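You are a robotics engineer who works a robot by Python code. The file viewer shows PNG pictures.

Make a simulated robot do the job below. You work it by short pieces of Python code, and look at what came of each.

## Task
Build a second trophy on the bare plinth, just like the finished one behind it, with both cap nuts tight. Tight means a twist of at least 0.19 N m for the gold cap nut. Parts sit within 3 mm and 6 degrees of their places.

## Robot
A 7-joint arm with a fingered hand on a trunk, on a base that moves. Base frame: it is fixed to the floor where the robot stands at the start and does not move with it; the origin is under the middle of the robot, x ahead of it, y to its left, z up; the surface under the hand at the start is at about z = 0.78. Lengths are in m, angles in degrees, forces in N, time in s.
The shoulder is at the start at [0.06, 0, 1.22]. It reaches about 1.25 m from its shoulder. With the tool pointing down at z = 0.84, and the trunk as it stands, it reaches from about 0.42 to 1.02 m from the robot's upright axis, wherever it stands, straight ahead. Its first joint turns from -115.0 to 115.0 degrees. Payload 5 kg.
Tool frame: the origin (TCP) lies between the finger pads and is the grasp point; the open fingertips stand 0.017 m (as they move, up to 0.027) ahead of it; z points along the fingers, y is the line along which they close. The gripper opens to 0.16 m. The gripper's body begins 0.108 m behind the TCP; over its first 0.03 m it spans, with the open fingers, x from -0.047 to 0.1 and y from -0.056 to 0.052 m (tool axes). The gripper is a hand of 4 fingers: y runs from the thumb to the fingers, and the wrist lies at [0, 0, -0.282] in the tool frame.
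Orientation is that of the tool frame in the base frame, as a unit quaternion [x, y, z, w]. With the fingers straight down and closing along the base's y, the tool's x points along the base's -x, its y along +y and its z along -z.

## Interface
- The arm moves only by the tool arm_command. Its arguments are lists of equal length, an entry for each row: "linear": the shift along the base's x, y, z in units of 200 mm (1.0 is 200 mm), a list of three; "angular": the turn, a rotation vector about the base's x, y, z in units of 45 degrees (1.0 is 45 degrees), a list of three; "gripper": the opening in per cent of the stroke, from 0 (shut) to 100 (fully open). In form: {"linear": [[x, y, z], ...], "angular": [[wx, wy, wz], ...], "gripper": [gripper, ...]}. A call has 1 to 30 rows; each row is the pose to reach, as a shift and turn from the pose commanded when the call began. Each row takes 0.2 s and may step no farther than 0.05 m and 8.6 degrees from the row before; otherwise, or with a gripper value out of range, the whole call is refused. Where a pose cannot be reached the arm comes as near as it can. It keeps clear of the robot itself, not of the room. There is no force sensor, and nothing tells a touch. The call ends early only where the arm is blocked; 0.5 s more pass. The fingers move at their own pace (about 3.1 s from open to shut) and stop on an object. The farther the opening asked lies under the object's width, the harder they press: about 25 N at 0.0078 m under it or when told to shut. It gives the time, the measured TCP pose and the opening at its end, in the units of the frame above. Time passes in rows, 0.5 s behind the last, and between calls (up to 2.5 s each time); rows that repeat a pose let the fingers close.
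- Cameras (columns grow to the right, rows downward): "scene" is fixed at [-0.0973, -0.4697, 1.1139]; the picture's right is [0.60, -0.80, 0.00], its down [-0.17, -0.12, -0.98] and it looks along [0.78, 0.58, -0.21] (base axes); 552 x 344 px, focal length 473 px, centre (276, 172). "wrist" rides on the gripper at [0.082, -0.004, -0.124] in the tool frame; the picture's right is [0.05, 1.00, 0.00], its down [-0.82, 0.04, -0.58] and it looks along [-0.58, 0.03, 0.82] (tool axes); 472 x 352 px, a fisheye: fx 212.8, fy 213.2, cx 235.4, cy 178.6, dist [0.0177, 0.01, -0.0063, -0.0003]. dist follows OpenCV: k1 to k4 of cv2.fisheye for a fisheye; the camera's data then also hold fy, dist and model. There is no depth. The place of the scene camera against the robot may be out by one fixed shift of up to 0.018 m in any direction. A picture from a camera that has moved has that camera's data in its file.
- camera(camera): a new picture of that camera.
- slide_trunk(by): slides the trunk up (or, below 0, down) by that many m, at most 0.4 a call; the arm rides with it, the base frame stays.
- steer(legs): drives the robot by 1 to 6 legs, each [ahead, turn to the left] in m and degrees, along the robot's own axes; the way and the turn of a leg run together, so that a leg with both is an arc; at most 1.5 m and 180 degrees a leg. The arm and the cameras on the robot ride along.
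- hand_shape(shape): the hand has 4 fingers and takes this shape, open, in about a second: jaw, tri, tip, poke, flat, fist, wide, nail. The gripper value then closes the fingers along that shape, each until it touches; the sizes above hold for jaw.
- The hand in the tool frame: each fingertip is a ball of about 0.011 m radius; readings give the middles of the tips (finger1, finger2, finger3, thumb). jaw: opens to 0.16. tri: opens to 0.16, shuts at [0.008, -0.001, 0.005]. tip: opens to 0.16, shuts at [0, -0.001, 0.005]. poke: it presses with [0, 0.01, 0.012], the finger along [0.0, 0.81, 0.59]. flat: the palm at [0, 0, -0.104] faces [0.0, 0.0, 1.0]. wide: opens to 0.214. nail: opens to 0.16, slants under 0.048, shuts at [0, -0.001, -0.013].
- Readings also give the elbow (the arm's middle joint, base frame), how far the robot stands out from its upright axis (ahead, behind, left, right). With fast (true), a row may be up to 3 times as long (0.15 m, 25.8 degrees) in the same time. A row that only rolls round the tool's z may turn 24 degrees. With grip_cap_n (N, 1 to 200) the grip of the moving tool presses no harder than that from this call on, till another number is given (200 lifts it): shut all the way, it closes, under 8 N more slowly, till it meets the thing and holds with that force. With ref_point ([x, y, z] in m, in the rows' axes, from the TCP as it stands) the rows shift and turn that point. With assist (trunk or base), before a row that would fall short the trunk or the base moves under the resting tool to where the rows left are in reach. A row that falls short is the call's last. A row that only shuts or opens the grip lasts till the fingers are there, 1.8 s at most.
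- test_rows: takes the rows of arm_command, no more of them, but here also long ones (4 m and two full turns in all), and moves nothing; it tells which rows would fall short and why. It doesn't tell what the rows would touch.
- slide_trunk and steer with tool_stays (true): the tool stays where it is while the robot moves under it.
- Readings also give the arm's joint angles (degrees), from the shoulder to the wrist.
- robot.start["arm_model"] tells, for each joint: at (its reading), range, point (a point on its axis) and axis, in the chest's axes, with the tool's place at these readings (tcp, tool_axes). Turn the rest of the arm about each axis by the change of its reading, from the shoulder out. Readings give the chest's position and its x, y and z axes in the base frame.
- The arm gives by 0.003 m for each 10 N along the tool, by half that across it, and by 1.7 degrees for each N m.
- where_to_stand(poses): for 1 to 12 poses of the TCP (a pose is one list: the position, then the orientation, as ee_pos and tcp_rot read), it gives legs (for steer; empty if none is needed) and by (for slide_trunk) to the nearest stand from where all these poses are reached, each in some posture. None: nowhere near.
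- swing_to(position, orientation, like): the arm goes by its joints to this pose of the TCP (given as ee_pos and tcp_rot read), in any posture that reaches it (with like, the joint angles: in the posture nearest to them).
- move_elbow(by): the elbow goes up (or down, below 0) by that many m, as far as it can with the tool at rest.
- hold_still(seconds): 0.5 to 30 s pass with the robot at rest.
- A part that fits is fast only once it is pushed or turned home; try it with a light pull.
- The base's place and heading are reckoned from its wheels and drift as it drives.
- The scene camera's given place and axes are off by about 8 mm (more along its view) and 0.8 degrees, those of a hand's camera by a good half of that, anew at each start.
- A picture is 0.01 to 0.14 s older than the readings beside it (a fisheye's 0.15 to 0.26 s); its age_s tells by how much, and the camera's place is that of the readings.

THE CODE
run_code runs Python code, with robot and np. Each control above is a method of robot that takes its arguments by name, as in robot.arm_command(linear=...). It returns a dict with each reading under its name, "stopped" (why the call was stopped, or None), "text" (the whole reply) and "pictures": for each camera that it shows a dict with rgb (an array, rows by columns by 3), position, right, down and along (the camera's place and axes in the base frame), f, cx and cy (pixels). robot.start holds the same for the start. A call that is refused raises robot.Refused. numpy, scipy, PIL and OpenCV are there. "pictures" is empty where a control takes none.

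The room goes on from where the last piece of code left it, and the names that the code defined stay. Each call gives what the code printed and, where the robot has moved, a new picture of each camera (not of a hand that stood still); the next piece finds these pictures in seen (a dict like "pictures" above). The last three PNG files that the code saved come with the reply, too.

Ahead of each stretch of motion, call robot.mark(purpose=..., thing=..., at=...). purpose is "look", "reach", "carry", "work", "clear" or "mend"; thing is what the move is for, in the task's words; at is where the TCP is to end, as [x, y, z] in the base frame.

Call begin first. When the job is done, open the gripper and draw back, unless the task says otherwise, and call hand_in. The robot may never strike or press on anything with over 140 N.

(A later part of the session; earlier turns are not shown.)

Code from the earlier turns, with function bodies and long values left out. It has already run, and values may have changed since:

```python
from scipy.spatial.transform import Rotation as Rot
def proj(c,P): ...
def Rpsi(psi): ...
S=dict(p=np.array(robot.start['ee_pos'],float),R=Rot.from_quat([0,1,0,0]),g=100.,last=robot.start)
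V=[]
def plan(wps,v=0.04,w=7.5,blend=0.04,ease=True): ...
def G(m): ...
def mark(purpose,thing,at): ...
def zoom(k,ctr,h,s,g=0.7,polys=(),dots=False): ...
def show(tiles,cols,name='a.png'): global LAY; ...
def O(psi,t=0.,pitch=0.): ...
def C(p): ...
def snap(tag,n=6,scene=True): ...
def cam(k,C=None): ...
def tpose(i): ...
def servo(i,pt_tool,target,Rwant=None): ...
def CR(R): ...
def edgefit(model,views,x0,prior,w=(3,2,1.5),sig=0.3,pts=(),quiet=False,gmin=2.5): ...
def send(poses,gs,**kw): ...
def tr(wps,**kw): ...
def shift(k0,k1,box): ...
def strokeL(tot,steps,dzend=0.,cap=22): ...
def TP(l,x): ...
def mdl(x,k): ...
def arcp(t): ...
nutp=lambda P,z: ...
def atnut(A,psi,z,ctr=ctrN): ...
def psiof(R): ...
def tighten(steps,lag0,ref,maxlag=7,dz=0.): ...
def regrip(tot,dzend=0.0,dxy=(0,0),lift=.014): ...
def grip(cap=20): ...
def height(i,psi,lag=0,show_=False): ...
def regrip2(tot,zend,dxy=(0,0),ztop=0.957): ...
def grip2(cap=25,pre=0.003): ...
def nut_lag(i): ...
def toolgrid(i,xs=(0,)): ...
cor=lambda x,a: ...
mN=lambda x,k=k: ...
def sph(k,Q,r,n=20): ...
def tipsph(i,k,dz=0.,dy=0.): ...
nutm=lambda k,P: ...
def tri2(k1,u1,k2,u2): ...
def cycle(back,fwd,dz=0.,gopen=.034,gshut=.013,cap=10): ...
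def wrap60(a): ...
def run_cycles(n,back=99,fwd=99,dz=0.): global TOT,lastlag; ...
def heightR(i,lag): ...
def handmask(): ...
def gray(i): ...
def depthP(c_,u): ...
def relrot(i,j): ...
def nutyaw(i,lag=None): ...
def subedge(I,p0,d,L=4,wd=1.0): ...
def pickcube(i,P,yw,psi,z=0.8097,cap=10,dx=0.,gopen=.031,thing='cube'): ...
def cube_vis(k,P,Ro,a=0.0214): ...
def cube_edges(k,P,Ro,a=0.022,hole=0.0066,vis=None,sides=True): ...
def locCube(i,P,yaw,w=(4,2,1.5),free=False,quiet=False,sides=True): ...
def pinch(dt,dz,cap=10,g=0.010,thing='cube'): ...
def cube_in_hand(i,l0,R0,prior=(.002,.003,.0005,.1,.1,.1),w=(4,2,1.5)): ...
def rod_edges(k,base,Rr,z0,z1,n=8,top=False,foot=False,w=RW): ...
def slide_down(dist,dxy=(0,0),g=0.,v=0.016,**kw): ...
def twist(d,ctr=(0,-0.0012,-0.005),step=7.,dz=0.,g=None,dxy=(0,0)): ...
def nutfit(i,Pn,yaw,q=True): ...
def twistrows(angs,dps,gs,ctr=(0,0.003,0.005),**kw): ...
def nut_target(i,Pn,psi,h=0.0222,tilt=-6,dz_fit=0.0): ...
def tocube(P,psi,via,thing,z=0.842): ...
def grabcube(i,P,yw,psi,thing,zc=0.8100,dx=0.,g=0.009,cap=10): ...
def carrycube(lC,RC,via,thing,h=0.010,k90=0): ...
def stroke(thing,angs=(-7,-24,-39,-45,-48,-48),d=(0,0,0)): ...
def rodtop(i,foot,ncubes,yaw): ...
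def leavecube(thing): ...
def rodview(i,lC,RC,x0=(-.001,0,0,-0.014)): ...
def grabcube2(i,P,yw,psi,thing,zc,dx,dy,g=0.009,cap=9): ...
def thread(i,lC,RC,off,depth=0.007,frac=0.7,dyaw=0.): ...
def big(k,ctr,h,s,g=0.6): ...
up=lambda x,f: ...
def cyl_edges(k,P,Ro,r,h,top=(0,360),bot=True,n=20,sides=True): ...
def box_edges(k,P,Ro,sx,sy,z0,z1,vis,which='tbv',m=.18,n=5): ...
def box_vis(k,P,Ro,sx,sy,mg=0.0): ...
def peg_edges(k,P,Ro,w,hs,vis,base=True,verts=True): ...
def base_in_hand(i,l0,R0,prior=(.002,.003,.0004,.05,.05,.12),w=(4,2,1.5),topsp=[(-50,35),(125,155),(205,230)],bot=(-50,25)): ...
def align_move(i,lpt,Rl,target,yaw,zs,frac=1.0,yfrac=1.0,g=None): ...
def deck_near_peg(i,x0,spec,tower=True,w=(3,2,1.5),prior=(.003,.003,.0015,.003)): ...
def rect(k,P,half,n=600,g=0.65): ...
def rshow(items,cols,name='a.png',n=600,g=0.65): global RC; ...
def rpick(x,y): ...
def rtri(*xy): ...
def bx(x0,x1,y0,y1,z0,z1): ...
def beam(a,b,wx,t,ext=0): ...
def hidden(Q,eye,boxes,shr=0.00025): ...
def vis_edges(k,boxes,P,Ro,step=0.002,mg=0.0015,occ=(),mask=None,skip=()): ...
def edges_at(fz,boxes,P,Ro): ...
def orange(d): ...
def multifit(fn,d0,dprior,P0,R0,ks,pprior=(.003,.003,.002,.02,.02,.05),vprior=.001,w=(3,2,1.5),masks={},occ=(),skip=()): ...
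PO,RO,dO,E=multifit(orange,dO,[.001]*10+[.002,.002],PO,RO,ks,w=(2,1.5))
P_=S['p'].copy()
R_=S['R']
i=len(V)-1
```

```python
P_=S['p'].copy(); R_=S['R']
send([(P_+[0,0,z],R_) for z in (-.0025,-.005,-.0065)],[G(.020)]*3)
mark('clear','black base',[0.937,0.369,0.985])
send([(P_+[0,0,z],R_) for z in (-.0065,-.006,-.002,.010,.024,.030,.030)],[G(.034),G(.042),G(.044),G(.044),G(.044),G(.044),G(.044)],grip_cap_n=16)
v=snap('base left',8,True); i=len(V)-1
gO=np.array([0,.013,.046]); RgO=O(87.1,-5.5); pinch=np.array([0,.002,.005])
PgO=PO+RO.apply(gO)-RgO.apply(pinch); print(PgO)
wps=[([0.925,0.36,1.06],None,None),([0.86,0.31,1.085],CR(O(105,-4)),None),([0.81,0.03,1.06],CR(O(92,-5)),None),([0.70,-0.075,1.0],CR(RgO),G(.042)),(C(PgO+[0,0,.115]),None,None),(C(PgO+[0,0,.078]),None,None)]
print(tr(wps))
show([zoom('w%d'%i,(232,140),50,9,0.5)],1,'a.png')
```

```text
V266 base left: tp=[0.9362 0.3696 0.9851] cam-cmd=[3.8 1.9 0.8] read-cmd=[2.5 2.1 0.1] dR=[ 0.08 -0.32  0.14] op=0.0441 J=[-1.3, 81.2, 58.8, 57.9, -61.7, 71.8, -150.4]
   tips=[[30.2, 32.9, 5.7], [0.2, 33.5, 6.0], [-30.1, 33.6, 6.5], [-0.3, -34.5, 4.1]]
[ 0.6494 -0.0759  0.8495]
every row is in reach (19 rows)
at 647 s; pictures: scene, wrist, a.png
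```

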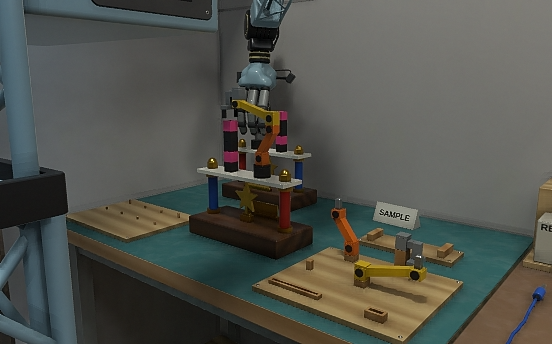

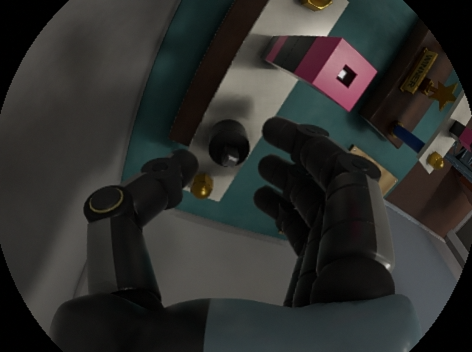

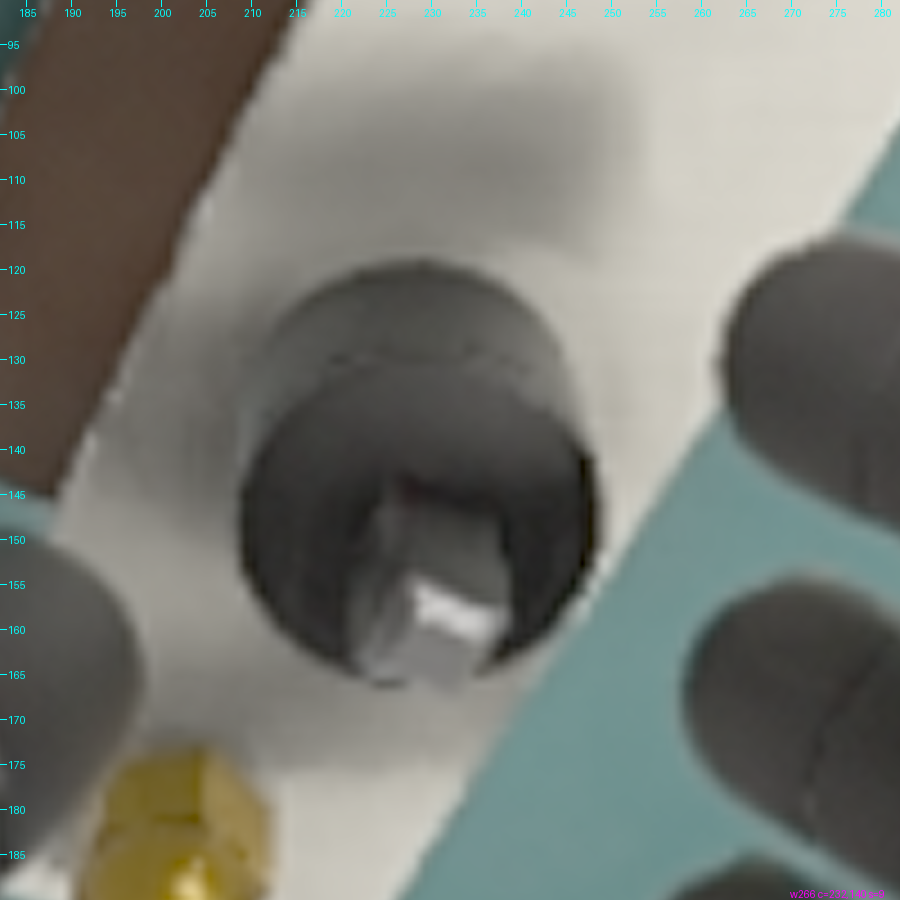

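```python
def base_world(i,P0,R0,prior=(.003,.003,.0005,.01,.01,.1),w=(4,2,1.5),topsp=[(-60,60),(80,150),(210,280)],bot=(-60,60),peg=True):
    k='w%d'%i; vis=box_vis(k,P0,R0,.01,.01,0.012)
    def m(x,k=k):
        P,Ro=P0+x[:3],Rot.from_rotvec(x[3:6])*R0
        return cyl_edges(k,P,Ro,.0175,.0256,top=topsp,bot=bot,sides=False,n=40)+(peg_edges(k,P+Ro.apply([0,0,.0256]),Ro,.0100,.0175,vis) if peg else [])
    x=edgefit(m,[k],np.zeros(6),np.array(prior),w=w); P,Ro=P0+x[:3],Rot.from_rotvec(x[3:6])*R0
    print('base at',P.round(4),Ro.as_euler('xyz',degrees=True).round(1)); return P,Ro,m(x)
PB,RB,E=base_world(266,np.array([0.9330,0.368,0.9215]),Rot.from_euler('z',-3.5,degrees=True))
t1=zoom('w266',(230,142),36,10,0.5,E)
mark('reach','orange link',PgO)
ps,gs=plan(wps); send(ps+[ps[-1]],gs+[gs[-1]])
v=snap('over orange',8,True); i=len(V)-1; k='w%d'%i
fz=vis_edges(k,orange(dO),PO,RO)
show([t1,zoom(k,PO+[0,.012,.045],60,6,0.6,edges_at(fz,orange(dO),PO,RO))],2,'a.png')
```

```text
edgefit rms 1.17 x [ 0.0005  0.0007  0.0013 -0.0241 -0.0173 -0.0485] sd [0.0002 0.0002 0.0004 0.005  0.0048 0.0351]
base at [0.9335 0.3687 0.9228] [-1.3 -1.1 -6.3]
V267 over orange: tp=[ 0.6474 -0.0761  0.9246] cam-cmd=[ 2.   1.3 -3.4] read-cmd=[ 1.3  1.6 -3.2] dR=[-0.12 -0.06 -0.11] op=0.0427 J=[47.8, 63.6, 46.4, 121.8, -78.1, 43.3, -121.0]
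   tips=[[30.0, 31.8, 5.4], [-0.4, 31.8, 6.3], [-29.5, 32.1, 5.9], [-0.3, -34.5, 4.1]]
at 651 s; pictures: scene, wrist, a.png
```

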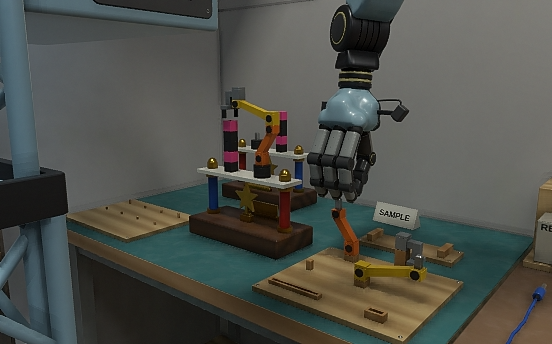

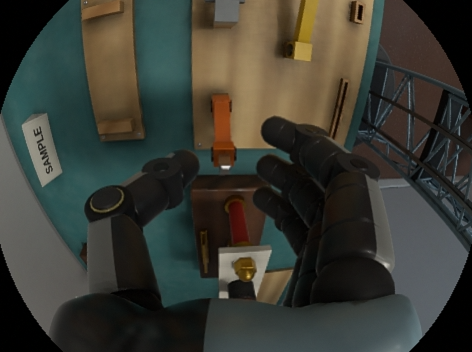

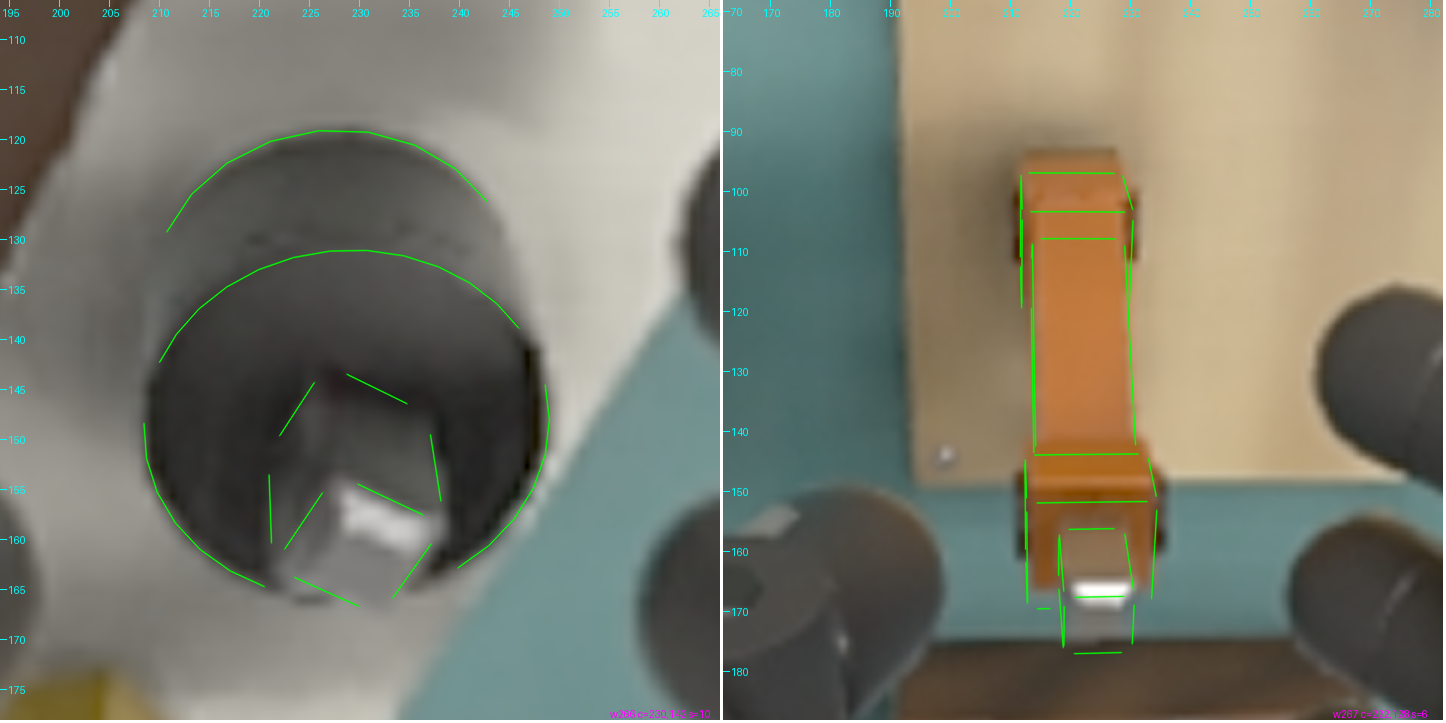

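```python
def partfit(k,boxes,P0,R0,prior=(.003,.003,.001,.02,.02,.04),w=(4,2,1.5),mask=None,occ=(),skip=(),step=0.002,ctr=(0,0,0),quiet=False):
    ctr=np.array(ctr,float)
    def pose(x): Ro=Rot.from_rotvec(x[3:6])*R0; return P0+R0.apply(ctr)+x[:3]-Ro.apply(ctr),Ro
    fz=vis_edges(k,boxes,P0,R0,mask=mask,occ=occ,skip=skip,step=step); m=lambda x,k=k:edges_at(fz,boxes,*pose(x))
    x=edgefit(m,[k],np.zeros(6),np.array(prior),w=w,quiet=quiet); P,Ro=pose(x)
    if not quiet: print('at',P.round(4),Ro.as_euler('xyz',degrees=True).round(1))
    return P,Ro,m(x)
P1,R1,E=partfit('w267',orange(dO),PO+[0,-.002,0],RO,prior=(.003,.003,.001,.01,.01,.03))
ks=['w2','w3','w16','w17','w67','w68','w7','w267']
PO,RO,dO,E2=multifit(orange,dO,[.001]*10+[.002,.002],PO+[0,-.0005,0],RO,ks,w=(3,2,1.5),vprior=.0015)
show([zoom('w267',(222,135),50,9,0.6,E),zoom('w267',(222,135),50,9,0.6,E2['w267'])],2,'a.png')
```

```text
edgefit rms 1.14 x [-0.0003 -0.0028 -0.001  -0.0415  0.0085  0.0247] sd [0.0001 0.0002 0.0005 0.0036 0.002  0.0035]
at [ 0.646  -0.0951  0.7982] [-4.3  0.3 -1.5]
P [ 0.6462 -0.0907  0.7994] rot [-2.1 -0.1 -2.7] d [20.2 19.3 25.8 27.9 65.9 81.2 19.6 19.6 16.  14.2 25.5 65.6]
{'w2': [-0.1, 0.8, 0.7], 'w3': [-0.3, 1.1, -0.5], 'w16': [-0.7, -0.2, 0.4], 'w17': [0.8, -0.9, -0.7], 'w67': [0.3, 1.0, 0.5], 'w68': [0.6, 0.4, 1.3], 'w7': [-0.6, 0.1, -1.8], 'w267': [-0.0, -2.3, 0.0]}
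at 651 s; pictures: a.png
```

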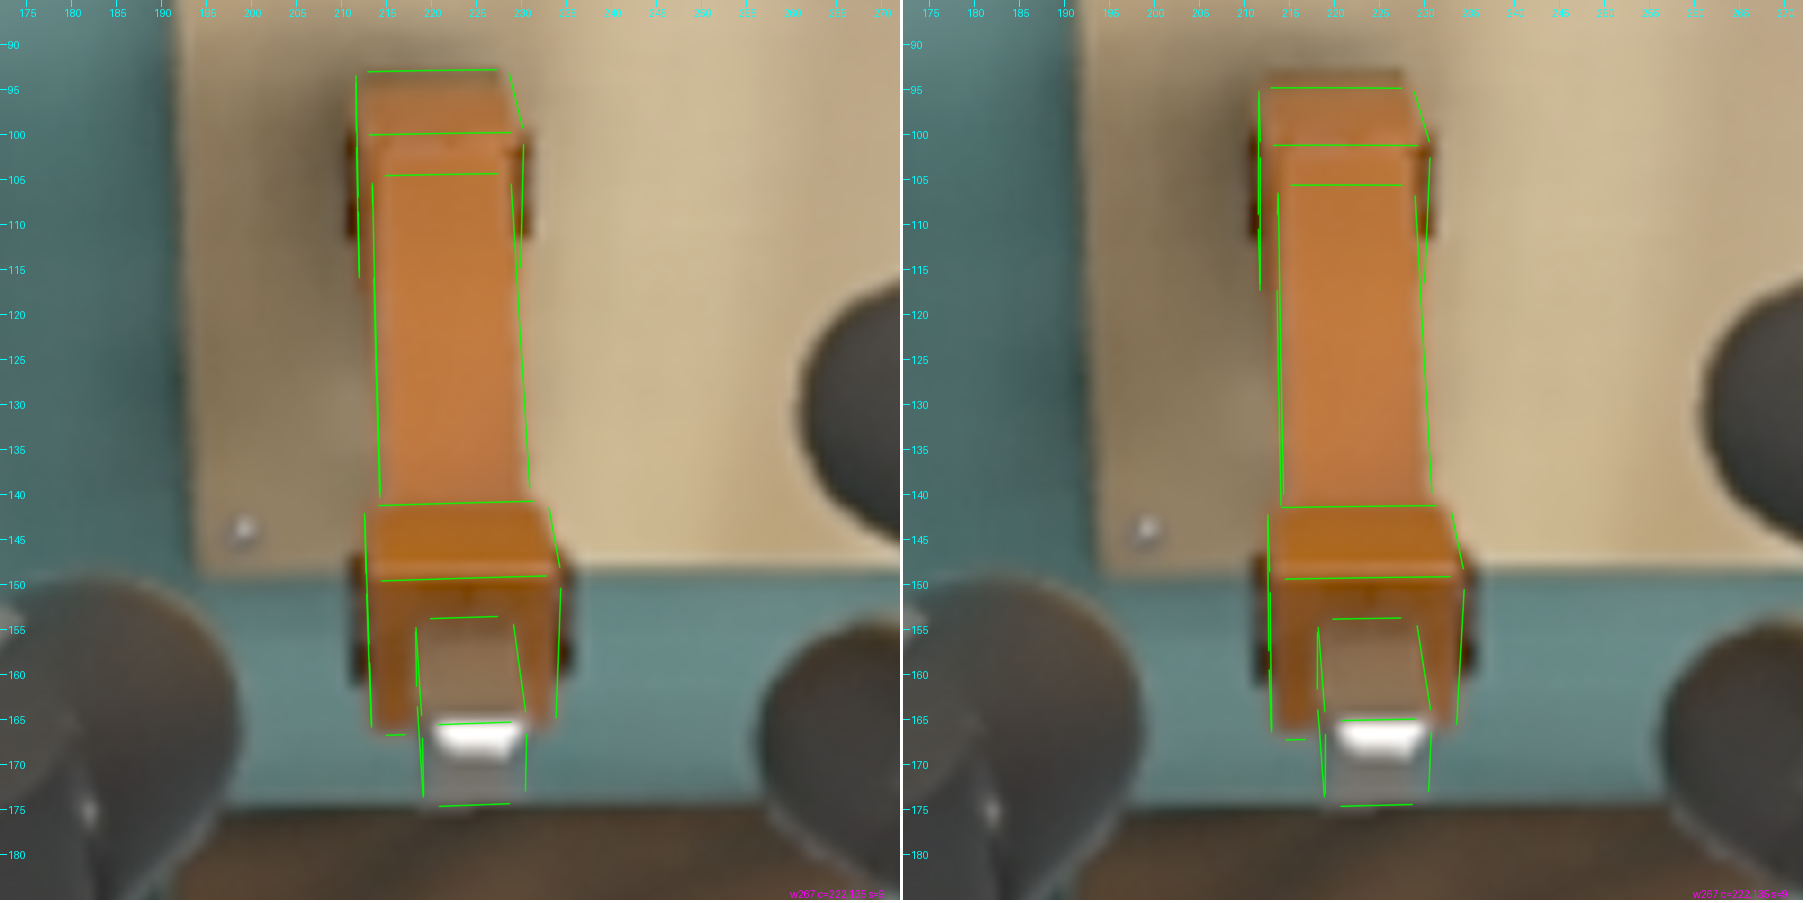

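```python
tgt=np.array([0.6462,-0.0928,0.7994])+RO.apply([0,.013,.047])
pc,Rc=servo(267,pinch,tgt,O(87.3,-5.5)); print(pc-S['p'])
pc[2]-=0.0012
ps,gs=plan([(np.r_[pc[:2],pc[2]+.05],Rc,G(.040)),(pc+[0,0,.012],None,G(.036)),(pc,None,G(.026))],v=0.022)
send(ps+[ps[-1]],gs+[G(.009)],grip_cap_n=16)
send([ps[-1]],[G(.009)])
v=snap('orange pinched',8,False); i=len(V)-1; k='w%d'%i
fz=vis_edges(k,orange(dO),PO+[0,-.002,0],RO)
show([zoom(k,(232,185),85,6,0.6,edges_at(fz,orange(dO),PO+[0,-.002,0],RO))],1,'a.png')
```

```text
[ 0.0019 -0.0021 -0.074 ]
V268 orange pinched: tp=[ 0.653  -0.0776  0.8519] cam-cmd=[ 5.7  1.9 -1. ] read-cmd=[ 5.2  1.9 -0.5] dR=[-0.08 -0.55  0.33] op=0.0101 J=[44.7, 70.0, 40.9, 117.8, -85.4, 40.2, -118.0]
   tips=[[30.6, 13.5, 6.4], [-0.2, 20.4, 6.6], [-30.3, 11.9, 5.3], [-0.6, -16.1, 2.8]]
at 655 s; pictures: scene, wrist, a.png
```

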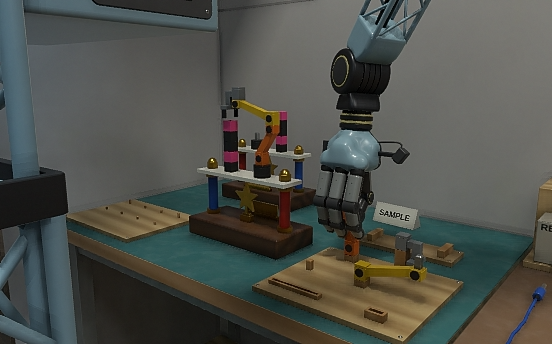

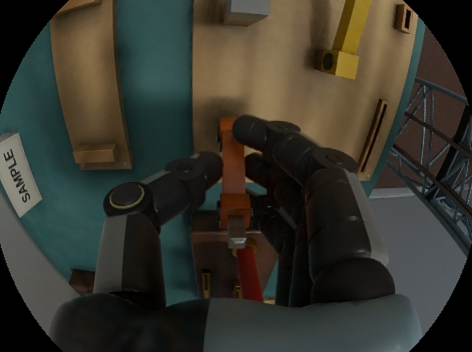

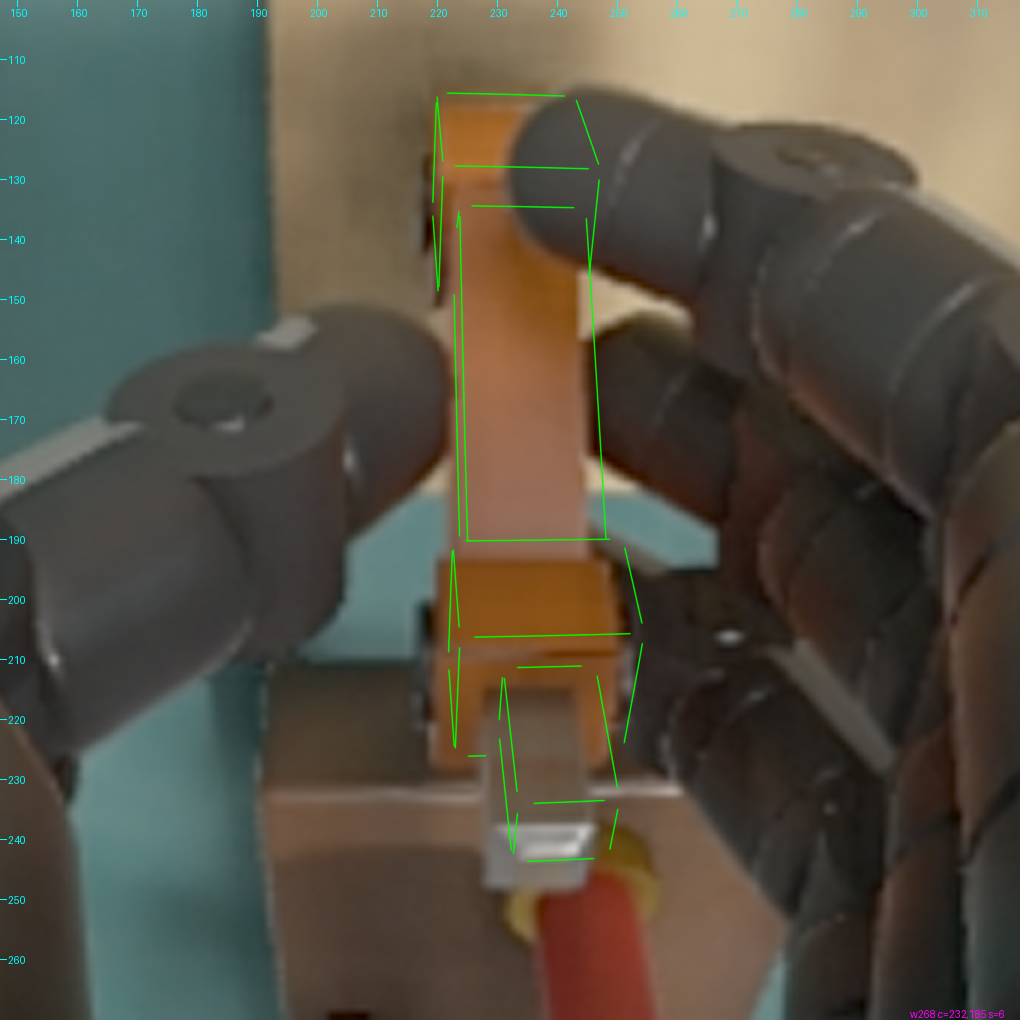

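```python
mF1=lambda uv:~((uv[:,0]>230)&(uv[:,1]<148))
P1,R1,E=partfit('w268',orange(dO),PO+[0,-.0003,0],Rot.from_euler('y',1.3,degrees=True)*RO,prior=(.002,.003,.0015,.02,.03,.03),mask=mF1)
p,R=tpose(268); lO=R.inv().apply(P1-p); RlO=R.inv()*R1; print(lO*1000)
t1=zoom('w268',(234,182),72,6,0.6,E)
mark('carry','orange link',[0.935,0.382,1.025])
P_=S['p'].copy(); R_=S['R']
send([(P_+d,R_) for d in ([-.0012,0,.002],[-.0016,0,.007],[-.0016,0,.015],[-.0016,0,.025],[-.0016,0,.037],[-.0016,0,.045],[-.0016,0,.046])],[G(.009)]*7)
v=snap('orange lifted',8,True); i=len(V)-1; k='w%d'%i
p,R=tpose(i); P1,R1,E=partfit(k,orange(dO),p+R.apply(lO),R*RlO,prior=(.002,.002,.001,.03,.03,.03),mask=mF1,ctr=(0,.013,.046))
lO=R.inv().apply(P1-p); RlO=R.inv()*R1; print(lO*1000)
show([t1,zoom(k,(234,182),72,6,0.6,E)],2,'a.png')
```

```text
edgefit rms 1.07 x [-0.     -0.0006  0.0024  0.0083  0.015   0.0153] sd [0.0001 0.0002 0.0002 0.0037 0.0015 0.0029]
at [ 0.6461 -0.0915  0.8017] [-1.7  2.1 -1.8]
[14.2921  1.914  50.4854]
V269 orange lifted: tp=[ 0.6488 -0.0798  0.8966] cam-cmd=[ 3.1 -0.3 -2.3] read-cmd=[ 3.1  1.7 -0.5] dR=[-0.14 -0.47  0.29] op=0.0096 J=[46.6, 65.9, 43.9, 120.6, -81.6, 41.6, -120.0]
   tips=[[30.4, 13.2, 6.0], [-0.2, 18.5, 7.2], [-30.4, 12.0, 5.6], [-0.4, -17.6, 3.8]]
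edgefit rms 1.15 x [ 0.0013  0.     -0.0011 -0.0028 -0.0111  0.008 ] sd [0.     0.0003 0.0004 0.0051 0.0021 0.0039]
at [ 0.6437 -0.0939  0.8454] [-2.   1.5 -1.4]
[14.323  -0.0606 51.4112]
at 657 s; pictures: scene, wrist, a.png
```

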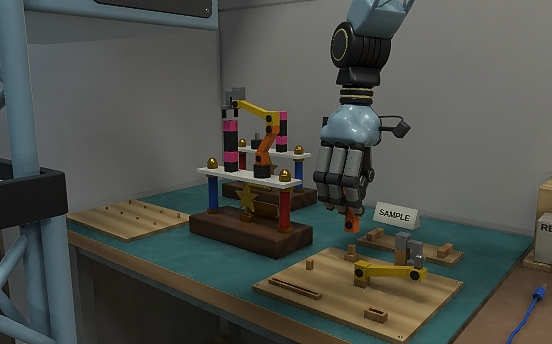

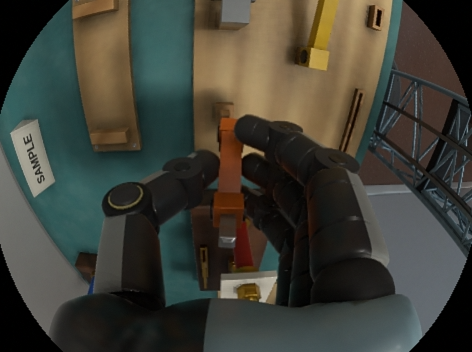

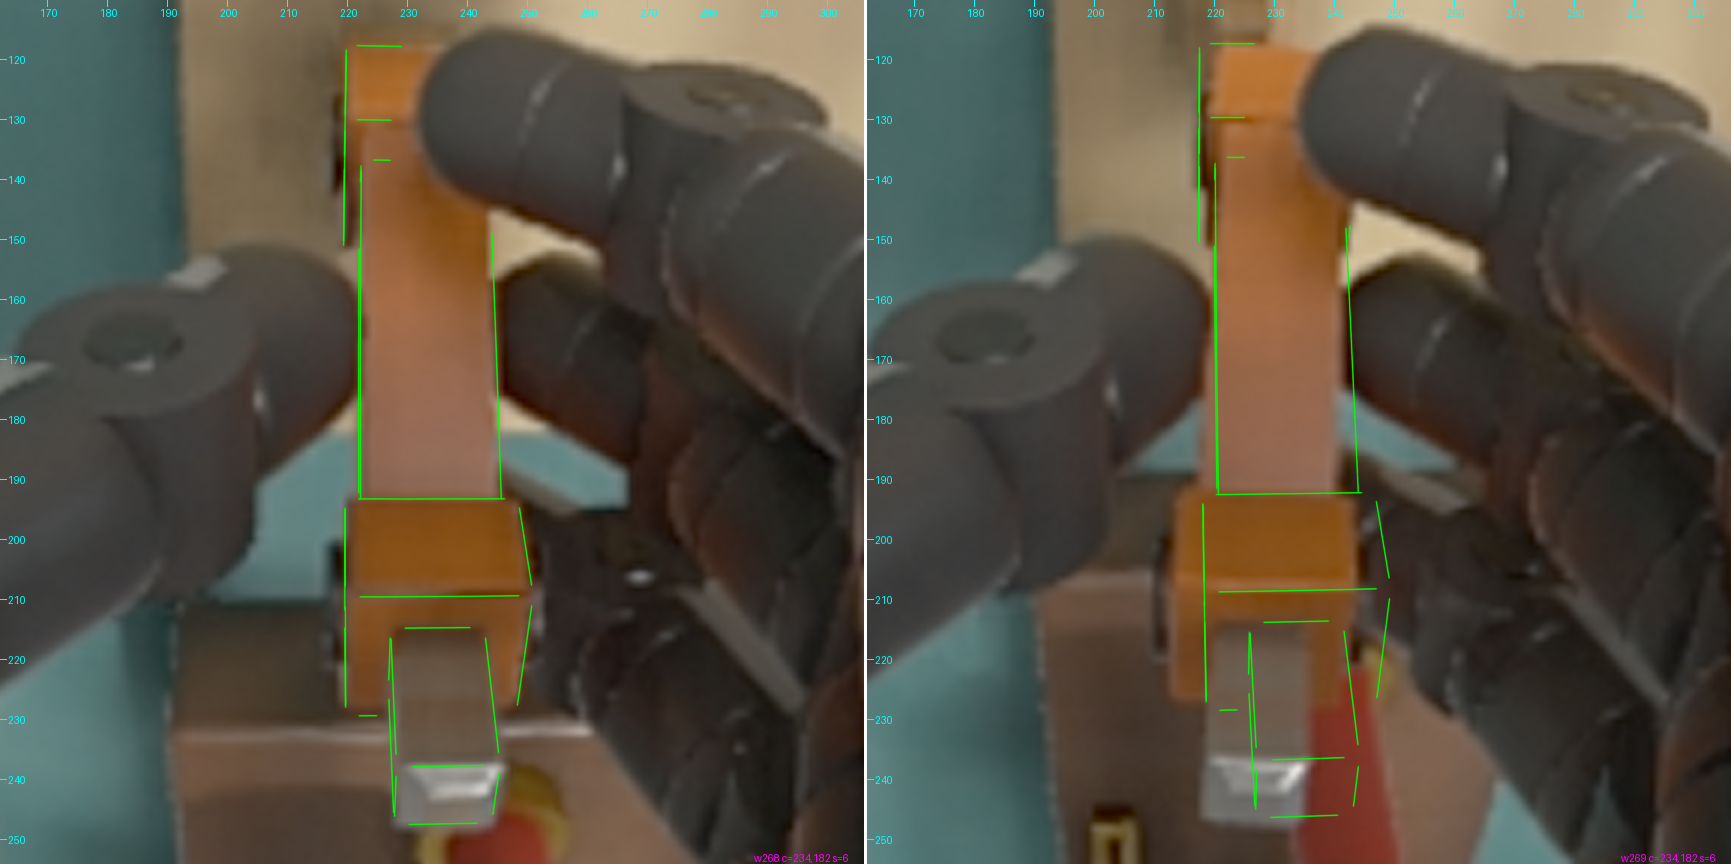

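```python
def rot_about(P,Ro,ctr,rv,dp=(0,0,0)):
    Rn=Rot.from_rotvec(np.radians(rv))*Ro; return P+Ro.apply(ctr)+np.array(dp)-Rn.apply(ctr),Rn
gO=np.array([0,.013,.046])
P2,R2=rot_about(P1,R1,gO,[0,4.5,0],[.0005,0,0])
dOh=dO.copy(); dOh[0]=.0192; dOh[6]=.0192; dOh[8]=.0158
mF1=lambda uv:~((uv[:,0]>231)&(uv[:,1]<148))
for _ in range(2): P2,R2,E=partfit('w269',orange(dOh),P2,R2,prior=(.002,.002,.001,.03,.05,.05),mask=mF1,ctr=gO,w=(3,2,1.5))
p,R=tpose(269); lO=R.inv().apply(P2-p); RlO=R.inv()*R2; print(lO*1000)
fz=vis_edges('s269',orange(dOh),P2,R2)
show([zoom('w269',(230,182),72,6,0.6,E),zoom('s269',P2+[0,0,.01],27,16,0.7,edges_at(fz,orange(dOh),P2,R2))],2,'a.png')
```

```text
edgefit rms 0.97 x [ 0.0007 -0.0015  0.0021  0.0251 -0.0115 -0.0297] sd [0.     0.0002 0.0002 0.0033 0.0021 0.0046]
at [ 0.6415 -0.0941  0.8474] [-0.6  5.4 -2.9]
edgefit rms 0.93 x [ 0.     -0.0001  0.0002  0.0017 -0.0015 -0.0057] sd [0.     0.0002 0.0002 0.0033 0.0021 0.0046]
at [ 0.6415 -0.0941  0.8475] [-0.5  5.3 -3.3]
[14.6061  2.2878 49.5115]
at 657 s; pictures: a.png
```

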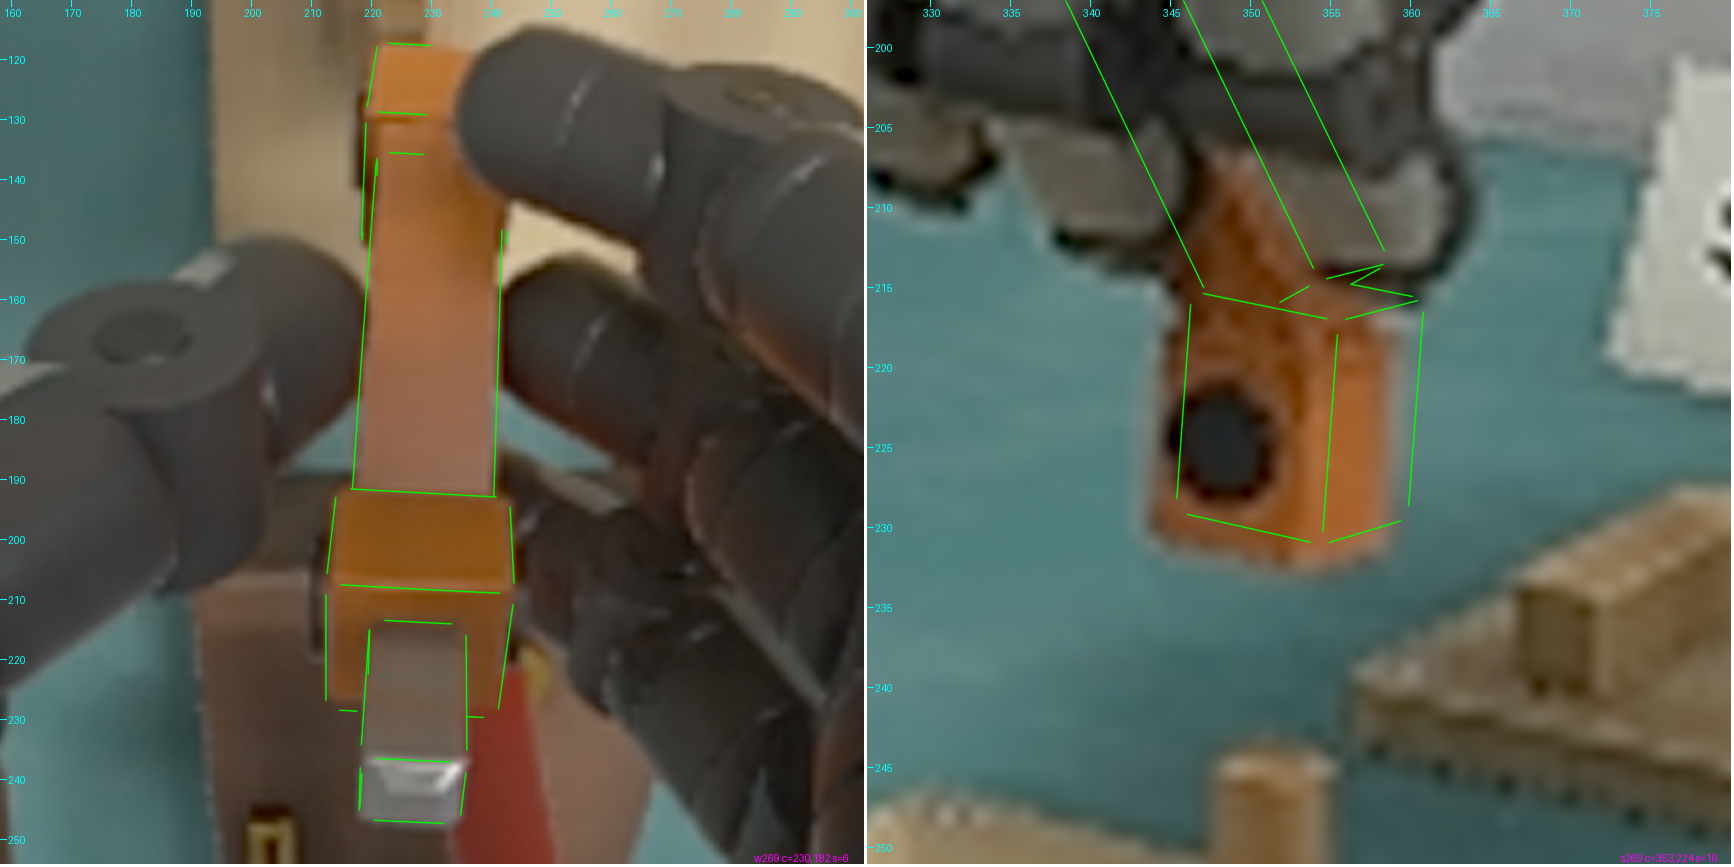

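```python
yawB=-4.5
Rw=Rot.from_euler('z',yawB,degrees=True)*RlO.inv(); print(psiof(Rw),(Rpsi(psiof(Rw)).inv()*Rw).as_euler('xyz',degrees=True))
TOPB=np.array([0.9335,0.3687,0.9218+0.0256])
Pw=TOPB-Rw.apply(lO); print(Pw)
wps=[([0.68,-0.08,0.985],None,None),([0.80,0.02,1.075],CR(Rw),None),([0.862,0.32,1.095],None,None),(C(Pw+[0,0,.085]),None,None),(C(Pw+[0,0,.054]),None,None)]
print(tr(wps,v=.035))
ps,gs=plan(wps,v=.035); send(ps+[ps[-1]],gs+[gs[-1]])
v=snap('orange over peg',8,True); i=len(V)-1; k='w%d'%i
p,R=tpose(i); P2,R2,E=partfit(k,orange(dOh),p+R.apply(lO),R*RlO,prior=(.002,.002,.001,.03,.05,.05),mask=mF1,ctr=gO,w=(3,2,1.5))
print(R.inv().apply(P2-p)*1000)
def basemodel(k,P,Ro): return cyl_edges(k,P,Ro,.0175,.0256,n=40,sides=False)+peg_edges(k,P+Ro.apply([0,0,.0256]),Ro,.0100,.0175,box_vis(k,P,Ro,.01,.01,0.005))
show([zoom(k,(230,165),85,5,0.6,E),zoom(k,(228,108),34,12.5,0.5,basemodel(k,TOPB-[0,0,.0256],Rot.from_euler('z',yawB,degrees=True)),dots=True)],2,'a.png')
```

```text
86.45367660832414 [ 0.2494 -0.3935 -0.0017]
[0.9365 0.3828 0.997 ]
every row is in reach (22 rows)
V270 orange over peg: tp=[0.9368 0.3841 1.049 ] cam-cmd=[ 4.3  2.7 -2.5] read-cmd=[ 2.   2.4 -2.5] dR=[ 0.03 -0.31  0.04] op=0.0099 J=[-1.3, 74.3, 57.0, 62.9, -59.3, 69.4, -122.3]
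   tips=[[30.1, 13.5, 5.4], [-0.2, 18.5, 7.2], [-30.3, 12.2, 6.5], [-0.4, -17.6, 3.8]]
edgefit rms 0.93 x [ 0.0001  0.0004 -0.0009 -0.0285 -0.0288  0.0058] sd [0.     0.0002 0.0002 0.0035 0.0021 0.0042]
at [0.9353 0.3691 0.9989] [-1.4 -1.9 -4.4]
[15.46    0.7515 50.0198]
at 661 s; pictures: scene, wrist, a.png
```

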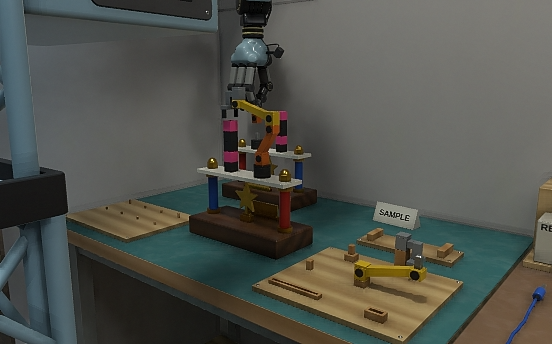

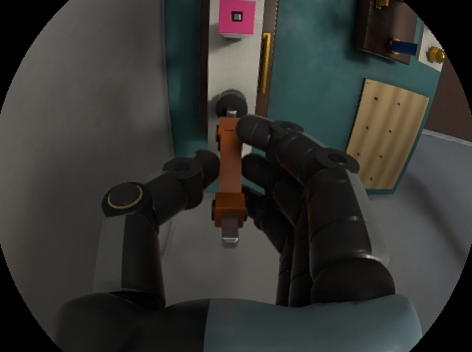

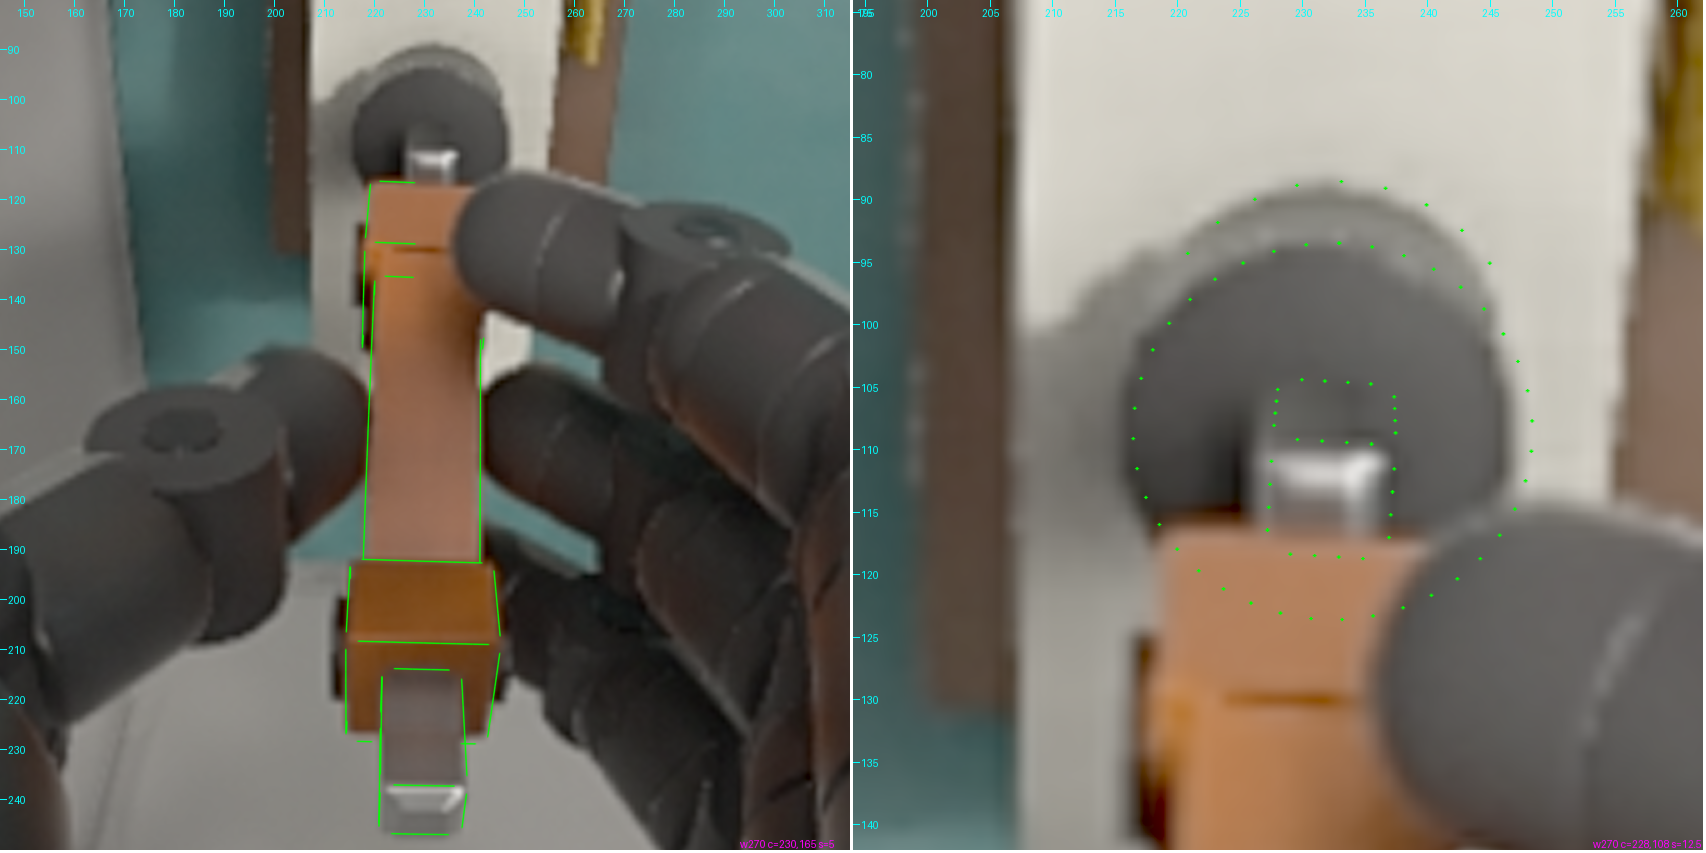

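```python
def base_fit(k,P0,yaw,mask,w=(3,2,1.5),peg=True,prior=(.003,.003,.0003,.003,.003,.08)):
    R0=Rot.from_euler('z',yaw,degrees=True); vis=box_vis(k,P0,R0,.01,.01,0.012)
    def full(x):
        P,Ro=P0+x[:3],Rot.from_rotvec(x[3:6])*R0
        return cyl_edges(k,P,Ro,.0172,.0256,top=[(60,300)],bot=(-60,60),sides=False,n=60)+(peg_edges(k,P+Ro.apply([0,0,.0256]),Ro,.0100,.0175,vis,base=False,verts=False) if peg else [])
    keep=[mask(proj(cam(k),e)) for e in full(np.zeros(6))]
    def m(x,k=k):
        out=[]
        for e,ok in zip(full(x),keep):
            idx=np.where(ok)[0]
            out+=[e[r] for r in np.split(idx,np.where(np.diff(idx)>1)[0]+1) if len(r)>=2]
        return out
    x=edgefit(m,[k],np.zeros(6),np.array(prior),w=w); P=P0+x[:3]; print('base',P.round(4),'yaw',round(yaw+np.degrees(x[5]),1)); return P,m(x)
Pb,Eb=base_fit('w270',TOPB-[-.001,0,.0256],yawB,lambda uv:uv[:,1]<114.5)
dOh=dO.copy(); dOh[0]=.0194; dOh[6]=.0194; dOh[7]=.0192; dOh[8]=.016
p,R=tpose(270); c_=cam('w270'); 
for zz in (.050,.0515):
    d_=P2-c_['position']; lz=R.inv().apply(P2-p)[2]; P3=P2+d_*(zz-lz)/(R.inv().apply(d_)[2])
    P3,R3,E=partfit('w270',orange(dOh),P3,R2,prior=(.002,.002,.00005,.03,.05,.05),mask=mF1,w=(2,1.5))
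    print(R.inv().apply(P3-p)*1000,'off',(P3-Pb)*1000)
show([zoom('w270',(230,165),85,5,0.6,E),zoom('w270',(228,108),34,12.5,0.5,Eb,dots=True)],2,'a.png')
```

```text
edgefit rms 0.91 x [ 0.0004 -0.0001  0.0002 -0.0013  0.0005 -0.0269] sd [0.0001 0.0002 0.0003 0.0029 0.0029 0.0559]
base [0.9349 0.3686 0.922 ] yaw -6.0
edgefit rms 0.96 x [-0.0001  0.0001 -0.      0.0025  0.0025  0.003 ] sd [0.0001 0.0001 0.     0.0028 0.0016 0.0032]
at [0.9352 0.3692 0.9989] [-1.2 -1.7 -4.2]
[15.4116  0.886  50.0189] off [ 0.2976  0.612  76.8618]
edgefit rms 0.97 x [-0.     -0.      0.     -0.0103  0.     -0.0018] sd [0.0001 0.0001 0.     0.0029 0.0016 0.0031]
at [0.9354 0.3697 0.9974] [-1.9 -1.9 -4.4]
[14.8888  0.7651 51.4897] off [ 0.4622  1.1385 75.3966]
at 661 s; pictures: a.png
```

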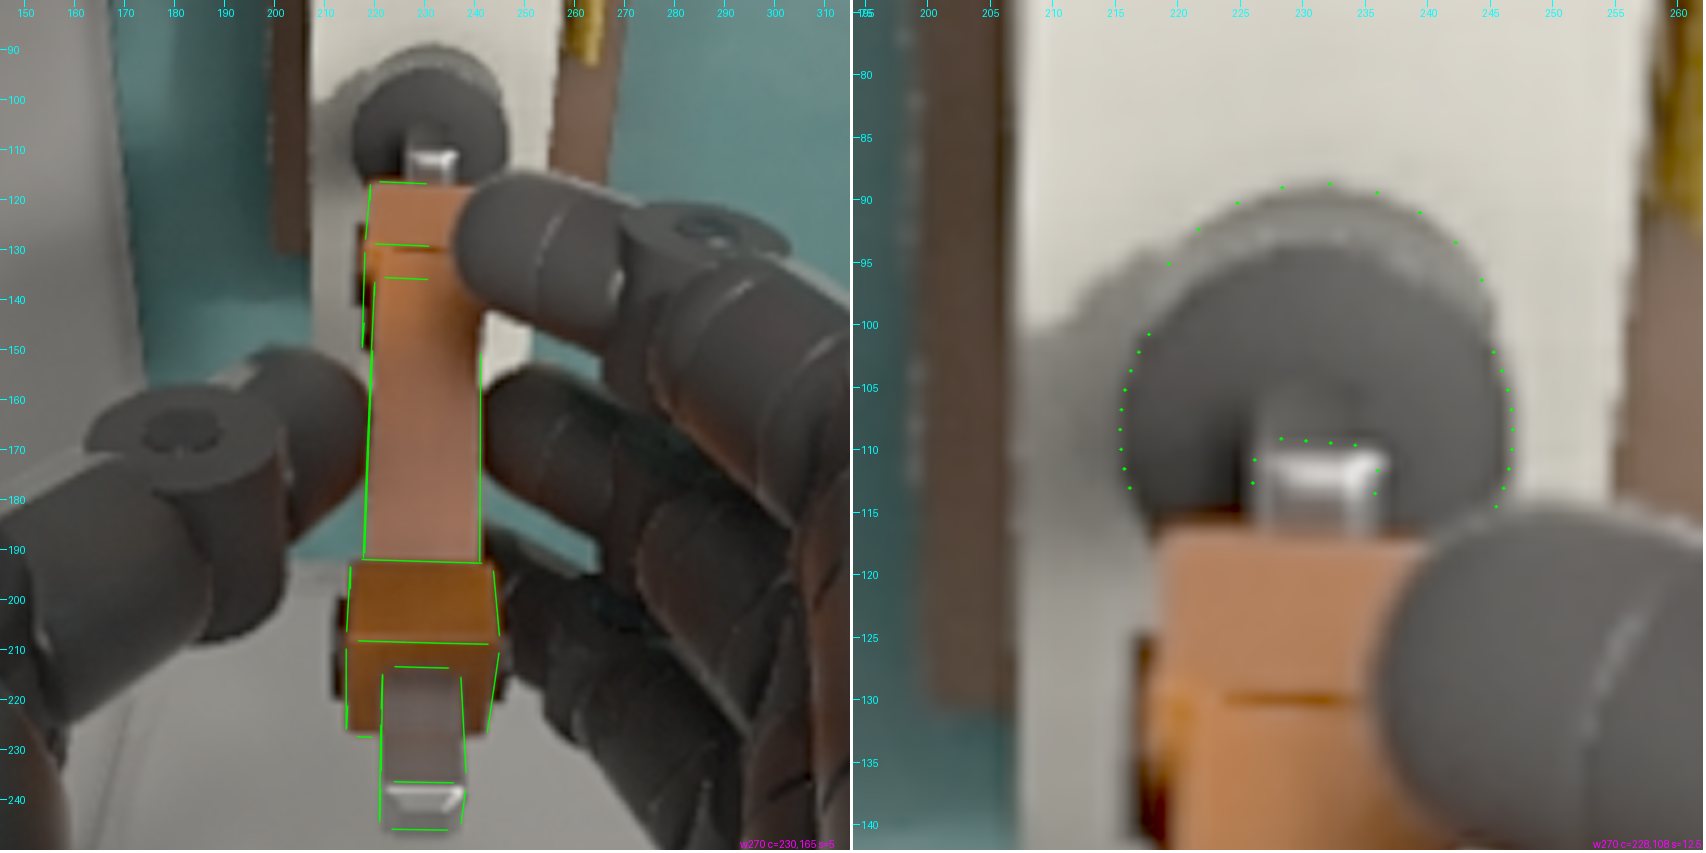

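```python
lO=R.inv().apply(P3-p)+[.0002,-.0003,-.0005]; RlO=R.inv()*R3
T0=Pb+[0,0,.0256]
align_move(270,lO,RlO,T0,-4.5,[.046,.036,.027,.0225,.0225],frac=.85)
v=snap('orange at tip',8,False); i=len(V)-1; k='w%d'%i
p,R=tpose(i); P3,R3,E=partfit(k,orange(dOh),p+R.apply(lO),R*RlO,prior=(.002,.002,.0001,.03,.05,.05),mask=mF1,w=(3,2,1.5))
mB=lambda uv:(uv[:,1]<114.5)|((uv[:,0]<216)&(uv[:,1]<123))
Pb,Eb=base_fit(k,Pb,yawB,mB,peg=False); print(R.inv().apply(P3-p)*1000,'off',(P3-Pb-[0,0,.0256])*1000)
show([zoom(k,(230,165),85,5,0.6,E),zoom(k,(228,116),34,12.5,0.5,Eb+E,dots=True)],2,'a.png')
```

```text
offset mm [ 0.7  0.9 50.3] turn [ 1.8  1.5 -0. ]
V271 orange at tip: tp=[0.9384 0.3821 1.0222] cam-cmd=[ 5.3  3.3 -1.9] read-cmd=[ 4.9  2.2 -2.1] dR=[-0.15 -0.64  0.08] op=0.0099 J=[-0.9, 76.5, 56.8, 61.8, -58.6, 67.8, -123.9]
   tips=[[30.1, 13.5, 5.4], [-0.2, 18.5, 7.2], [-30.3, 12.2, 6.5], [-0.4, -17.6, 3.8]]
edgefit rms 0.95 x [-0.0002 -0.0003  0.     -0.0042 -0.      0.0067] sd [0.0001 0.0001 0.0001 0.0028 0.0015 0.0031]
at [0.936  0.3686 0.9707] [-0.7 -0.6 -4.1]
edgefit rms 0.86 x [-0.0009  0.0002  0.0001  0.0002  0.0002  0.    ] sd [0.0001 0.0002 0.0003 0.003  0.0029 0.08  ]
base [0.934  0.3688 0.9221] yaw -4.5
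[15.382   0.6837 50.9548] off [ 1.9327 -0.1457 22.9716]
at 663 s; pictures: scene, wrist, a.png
```

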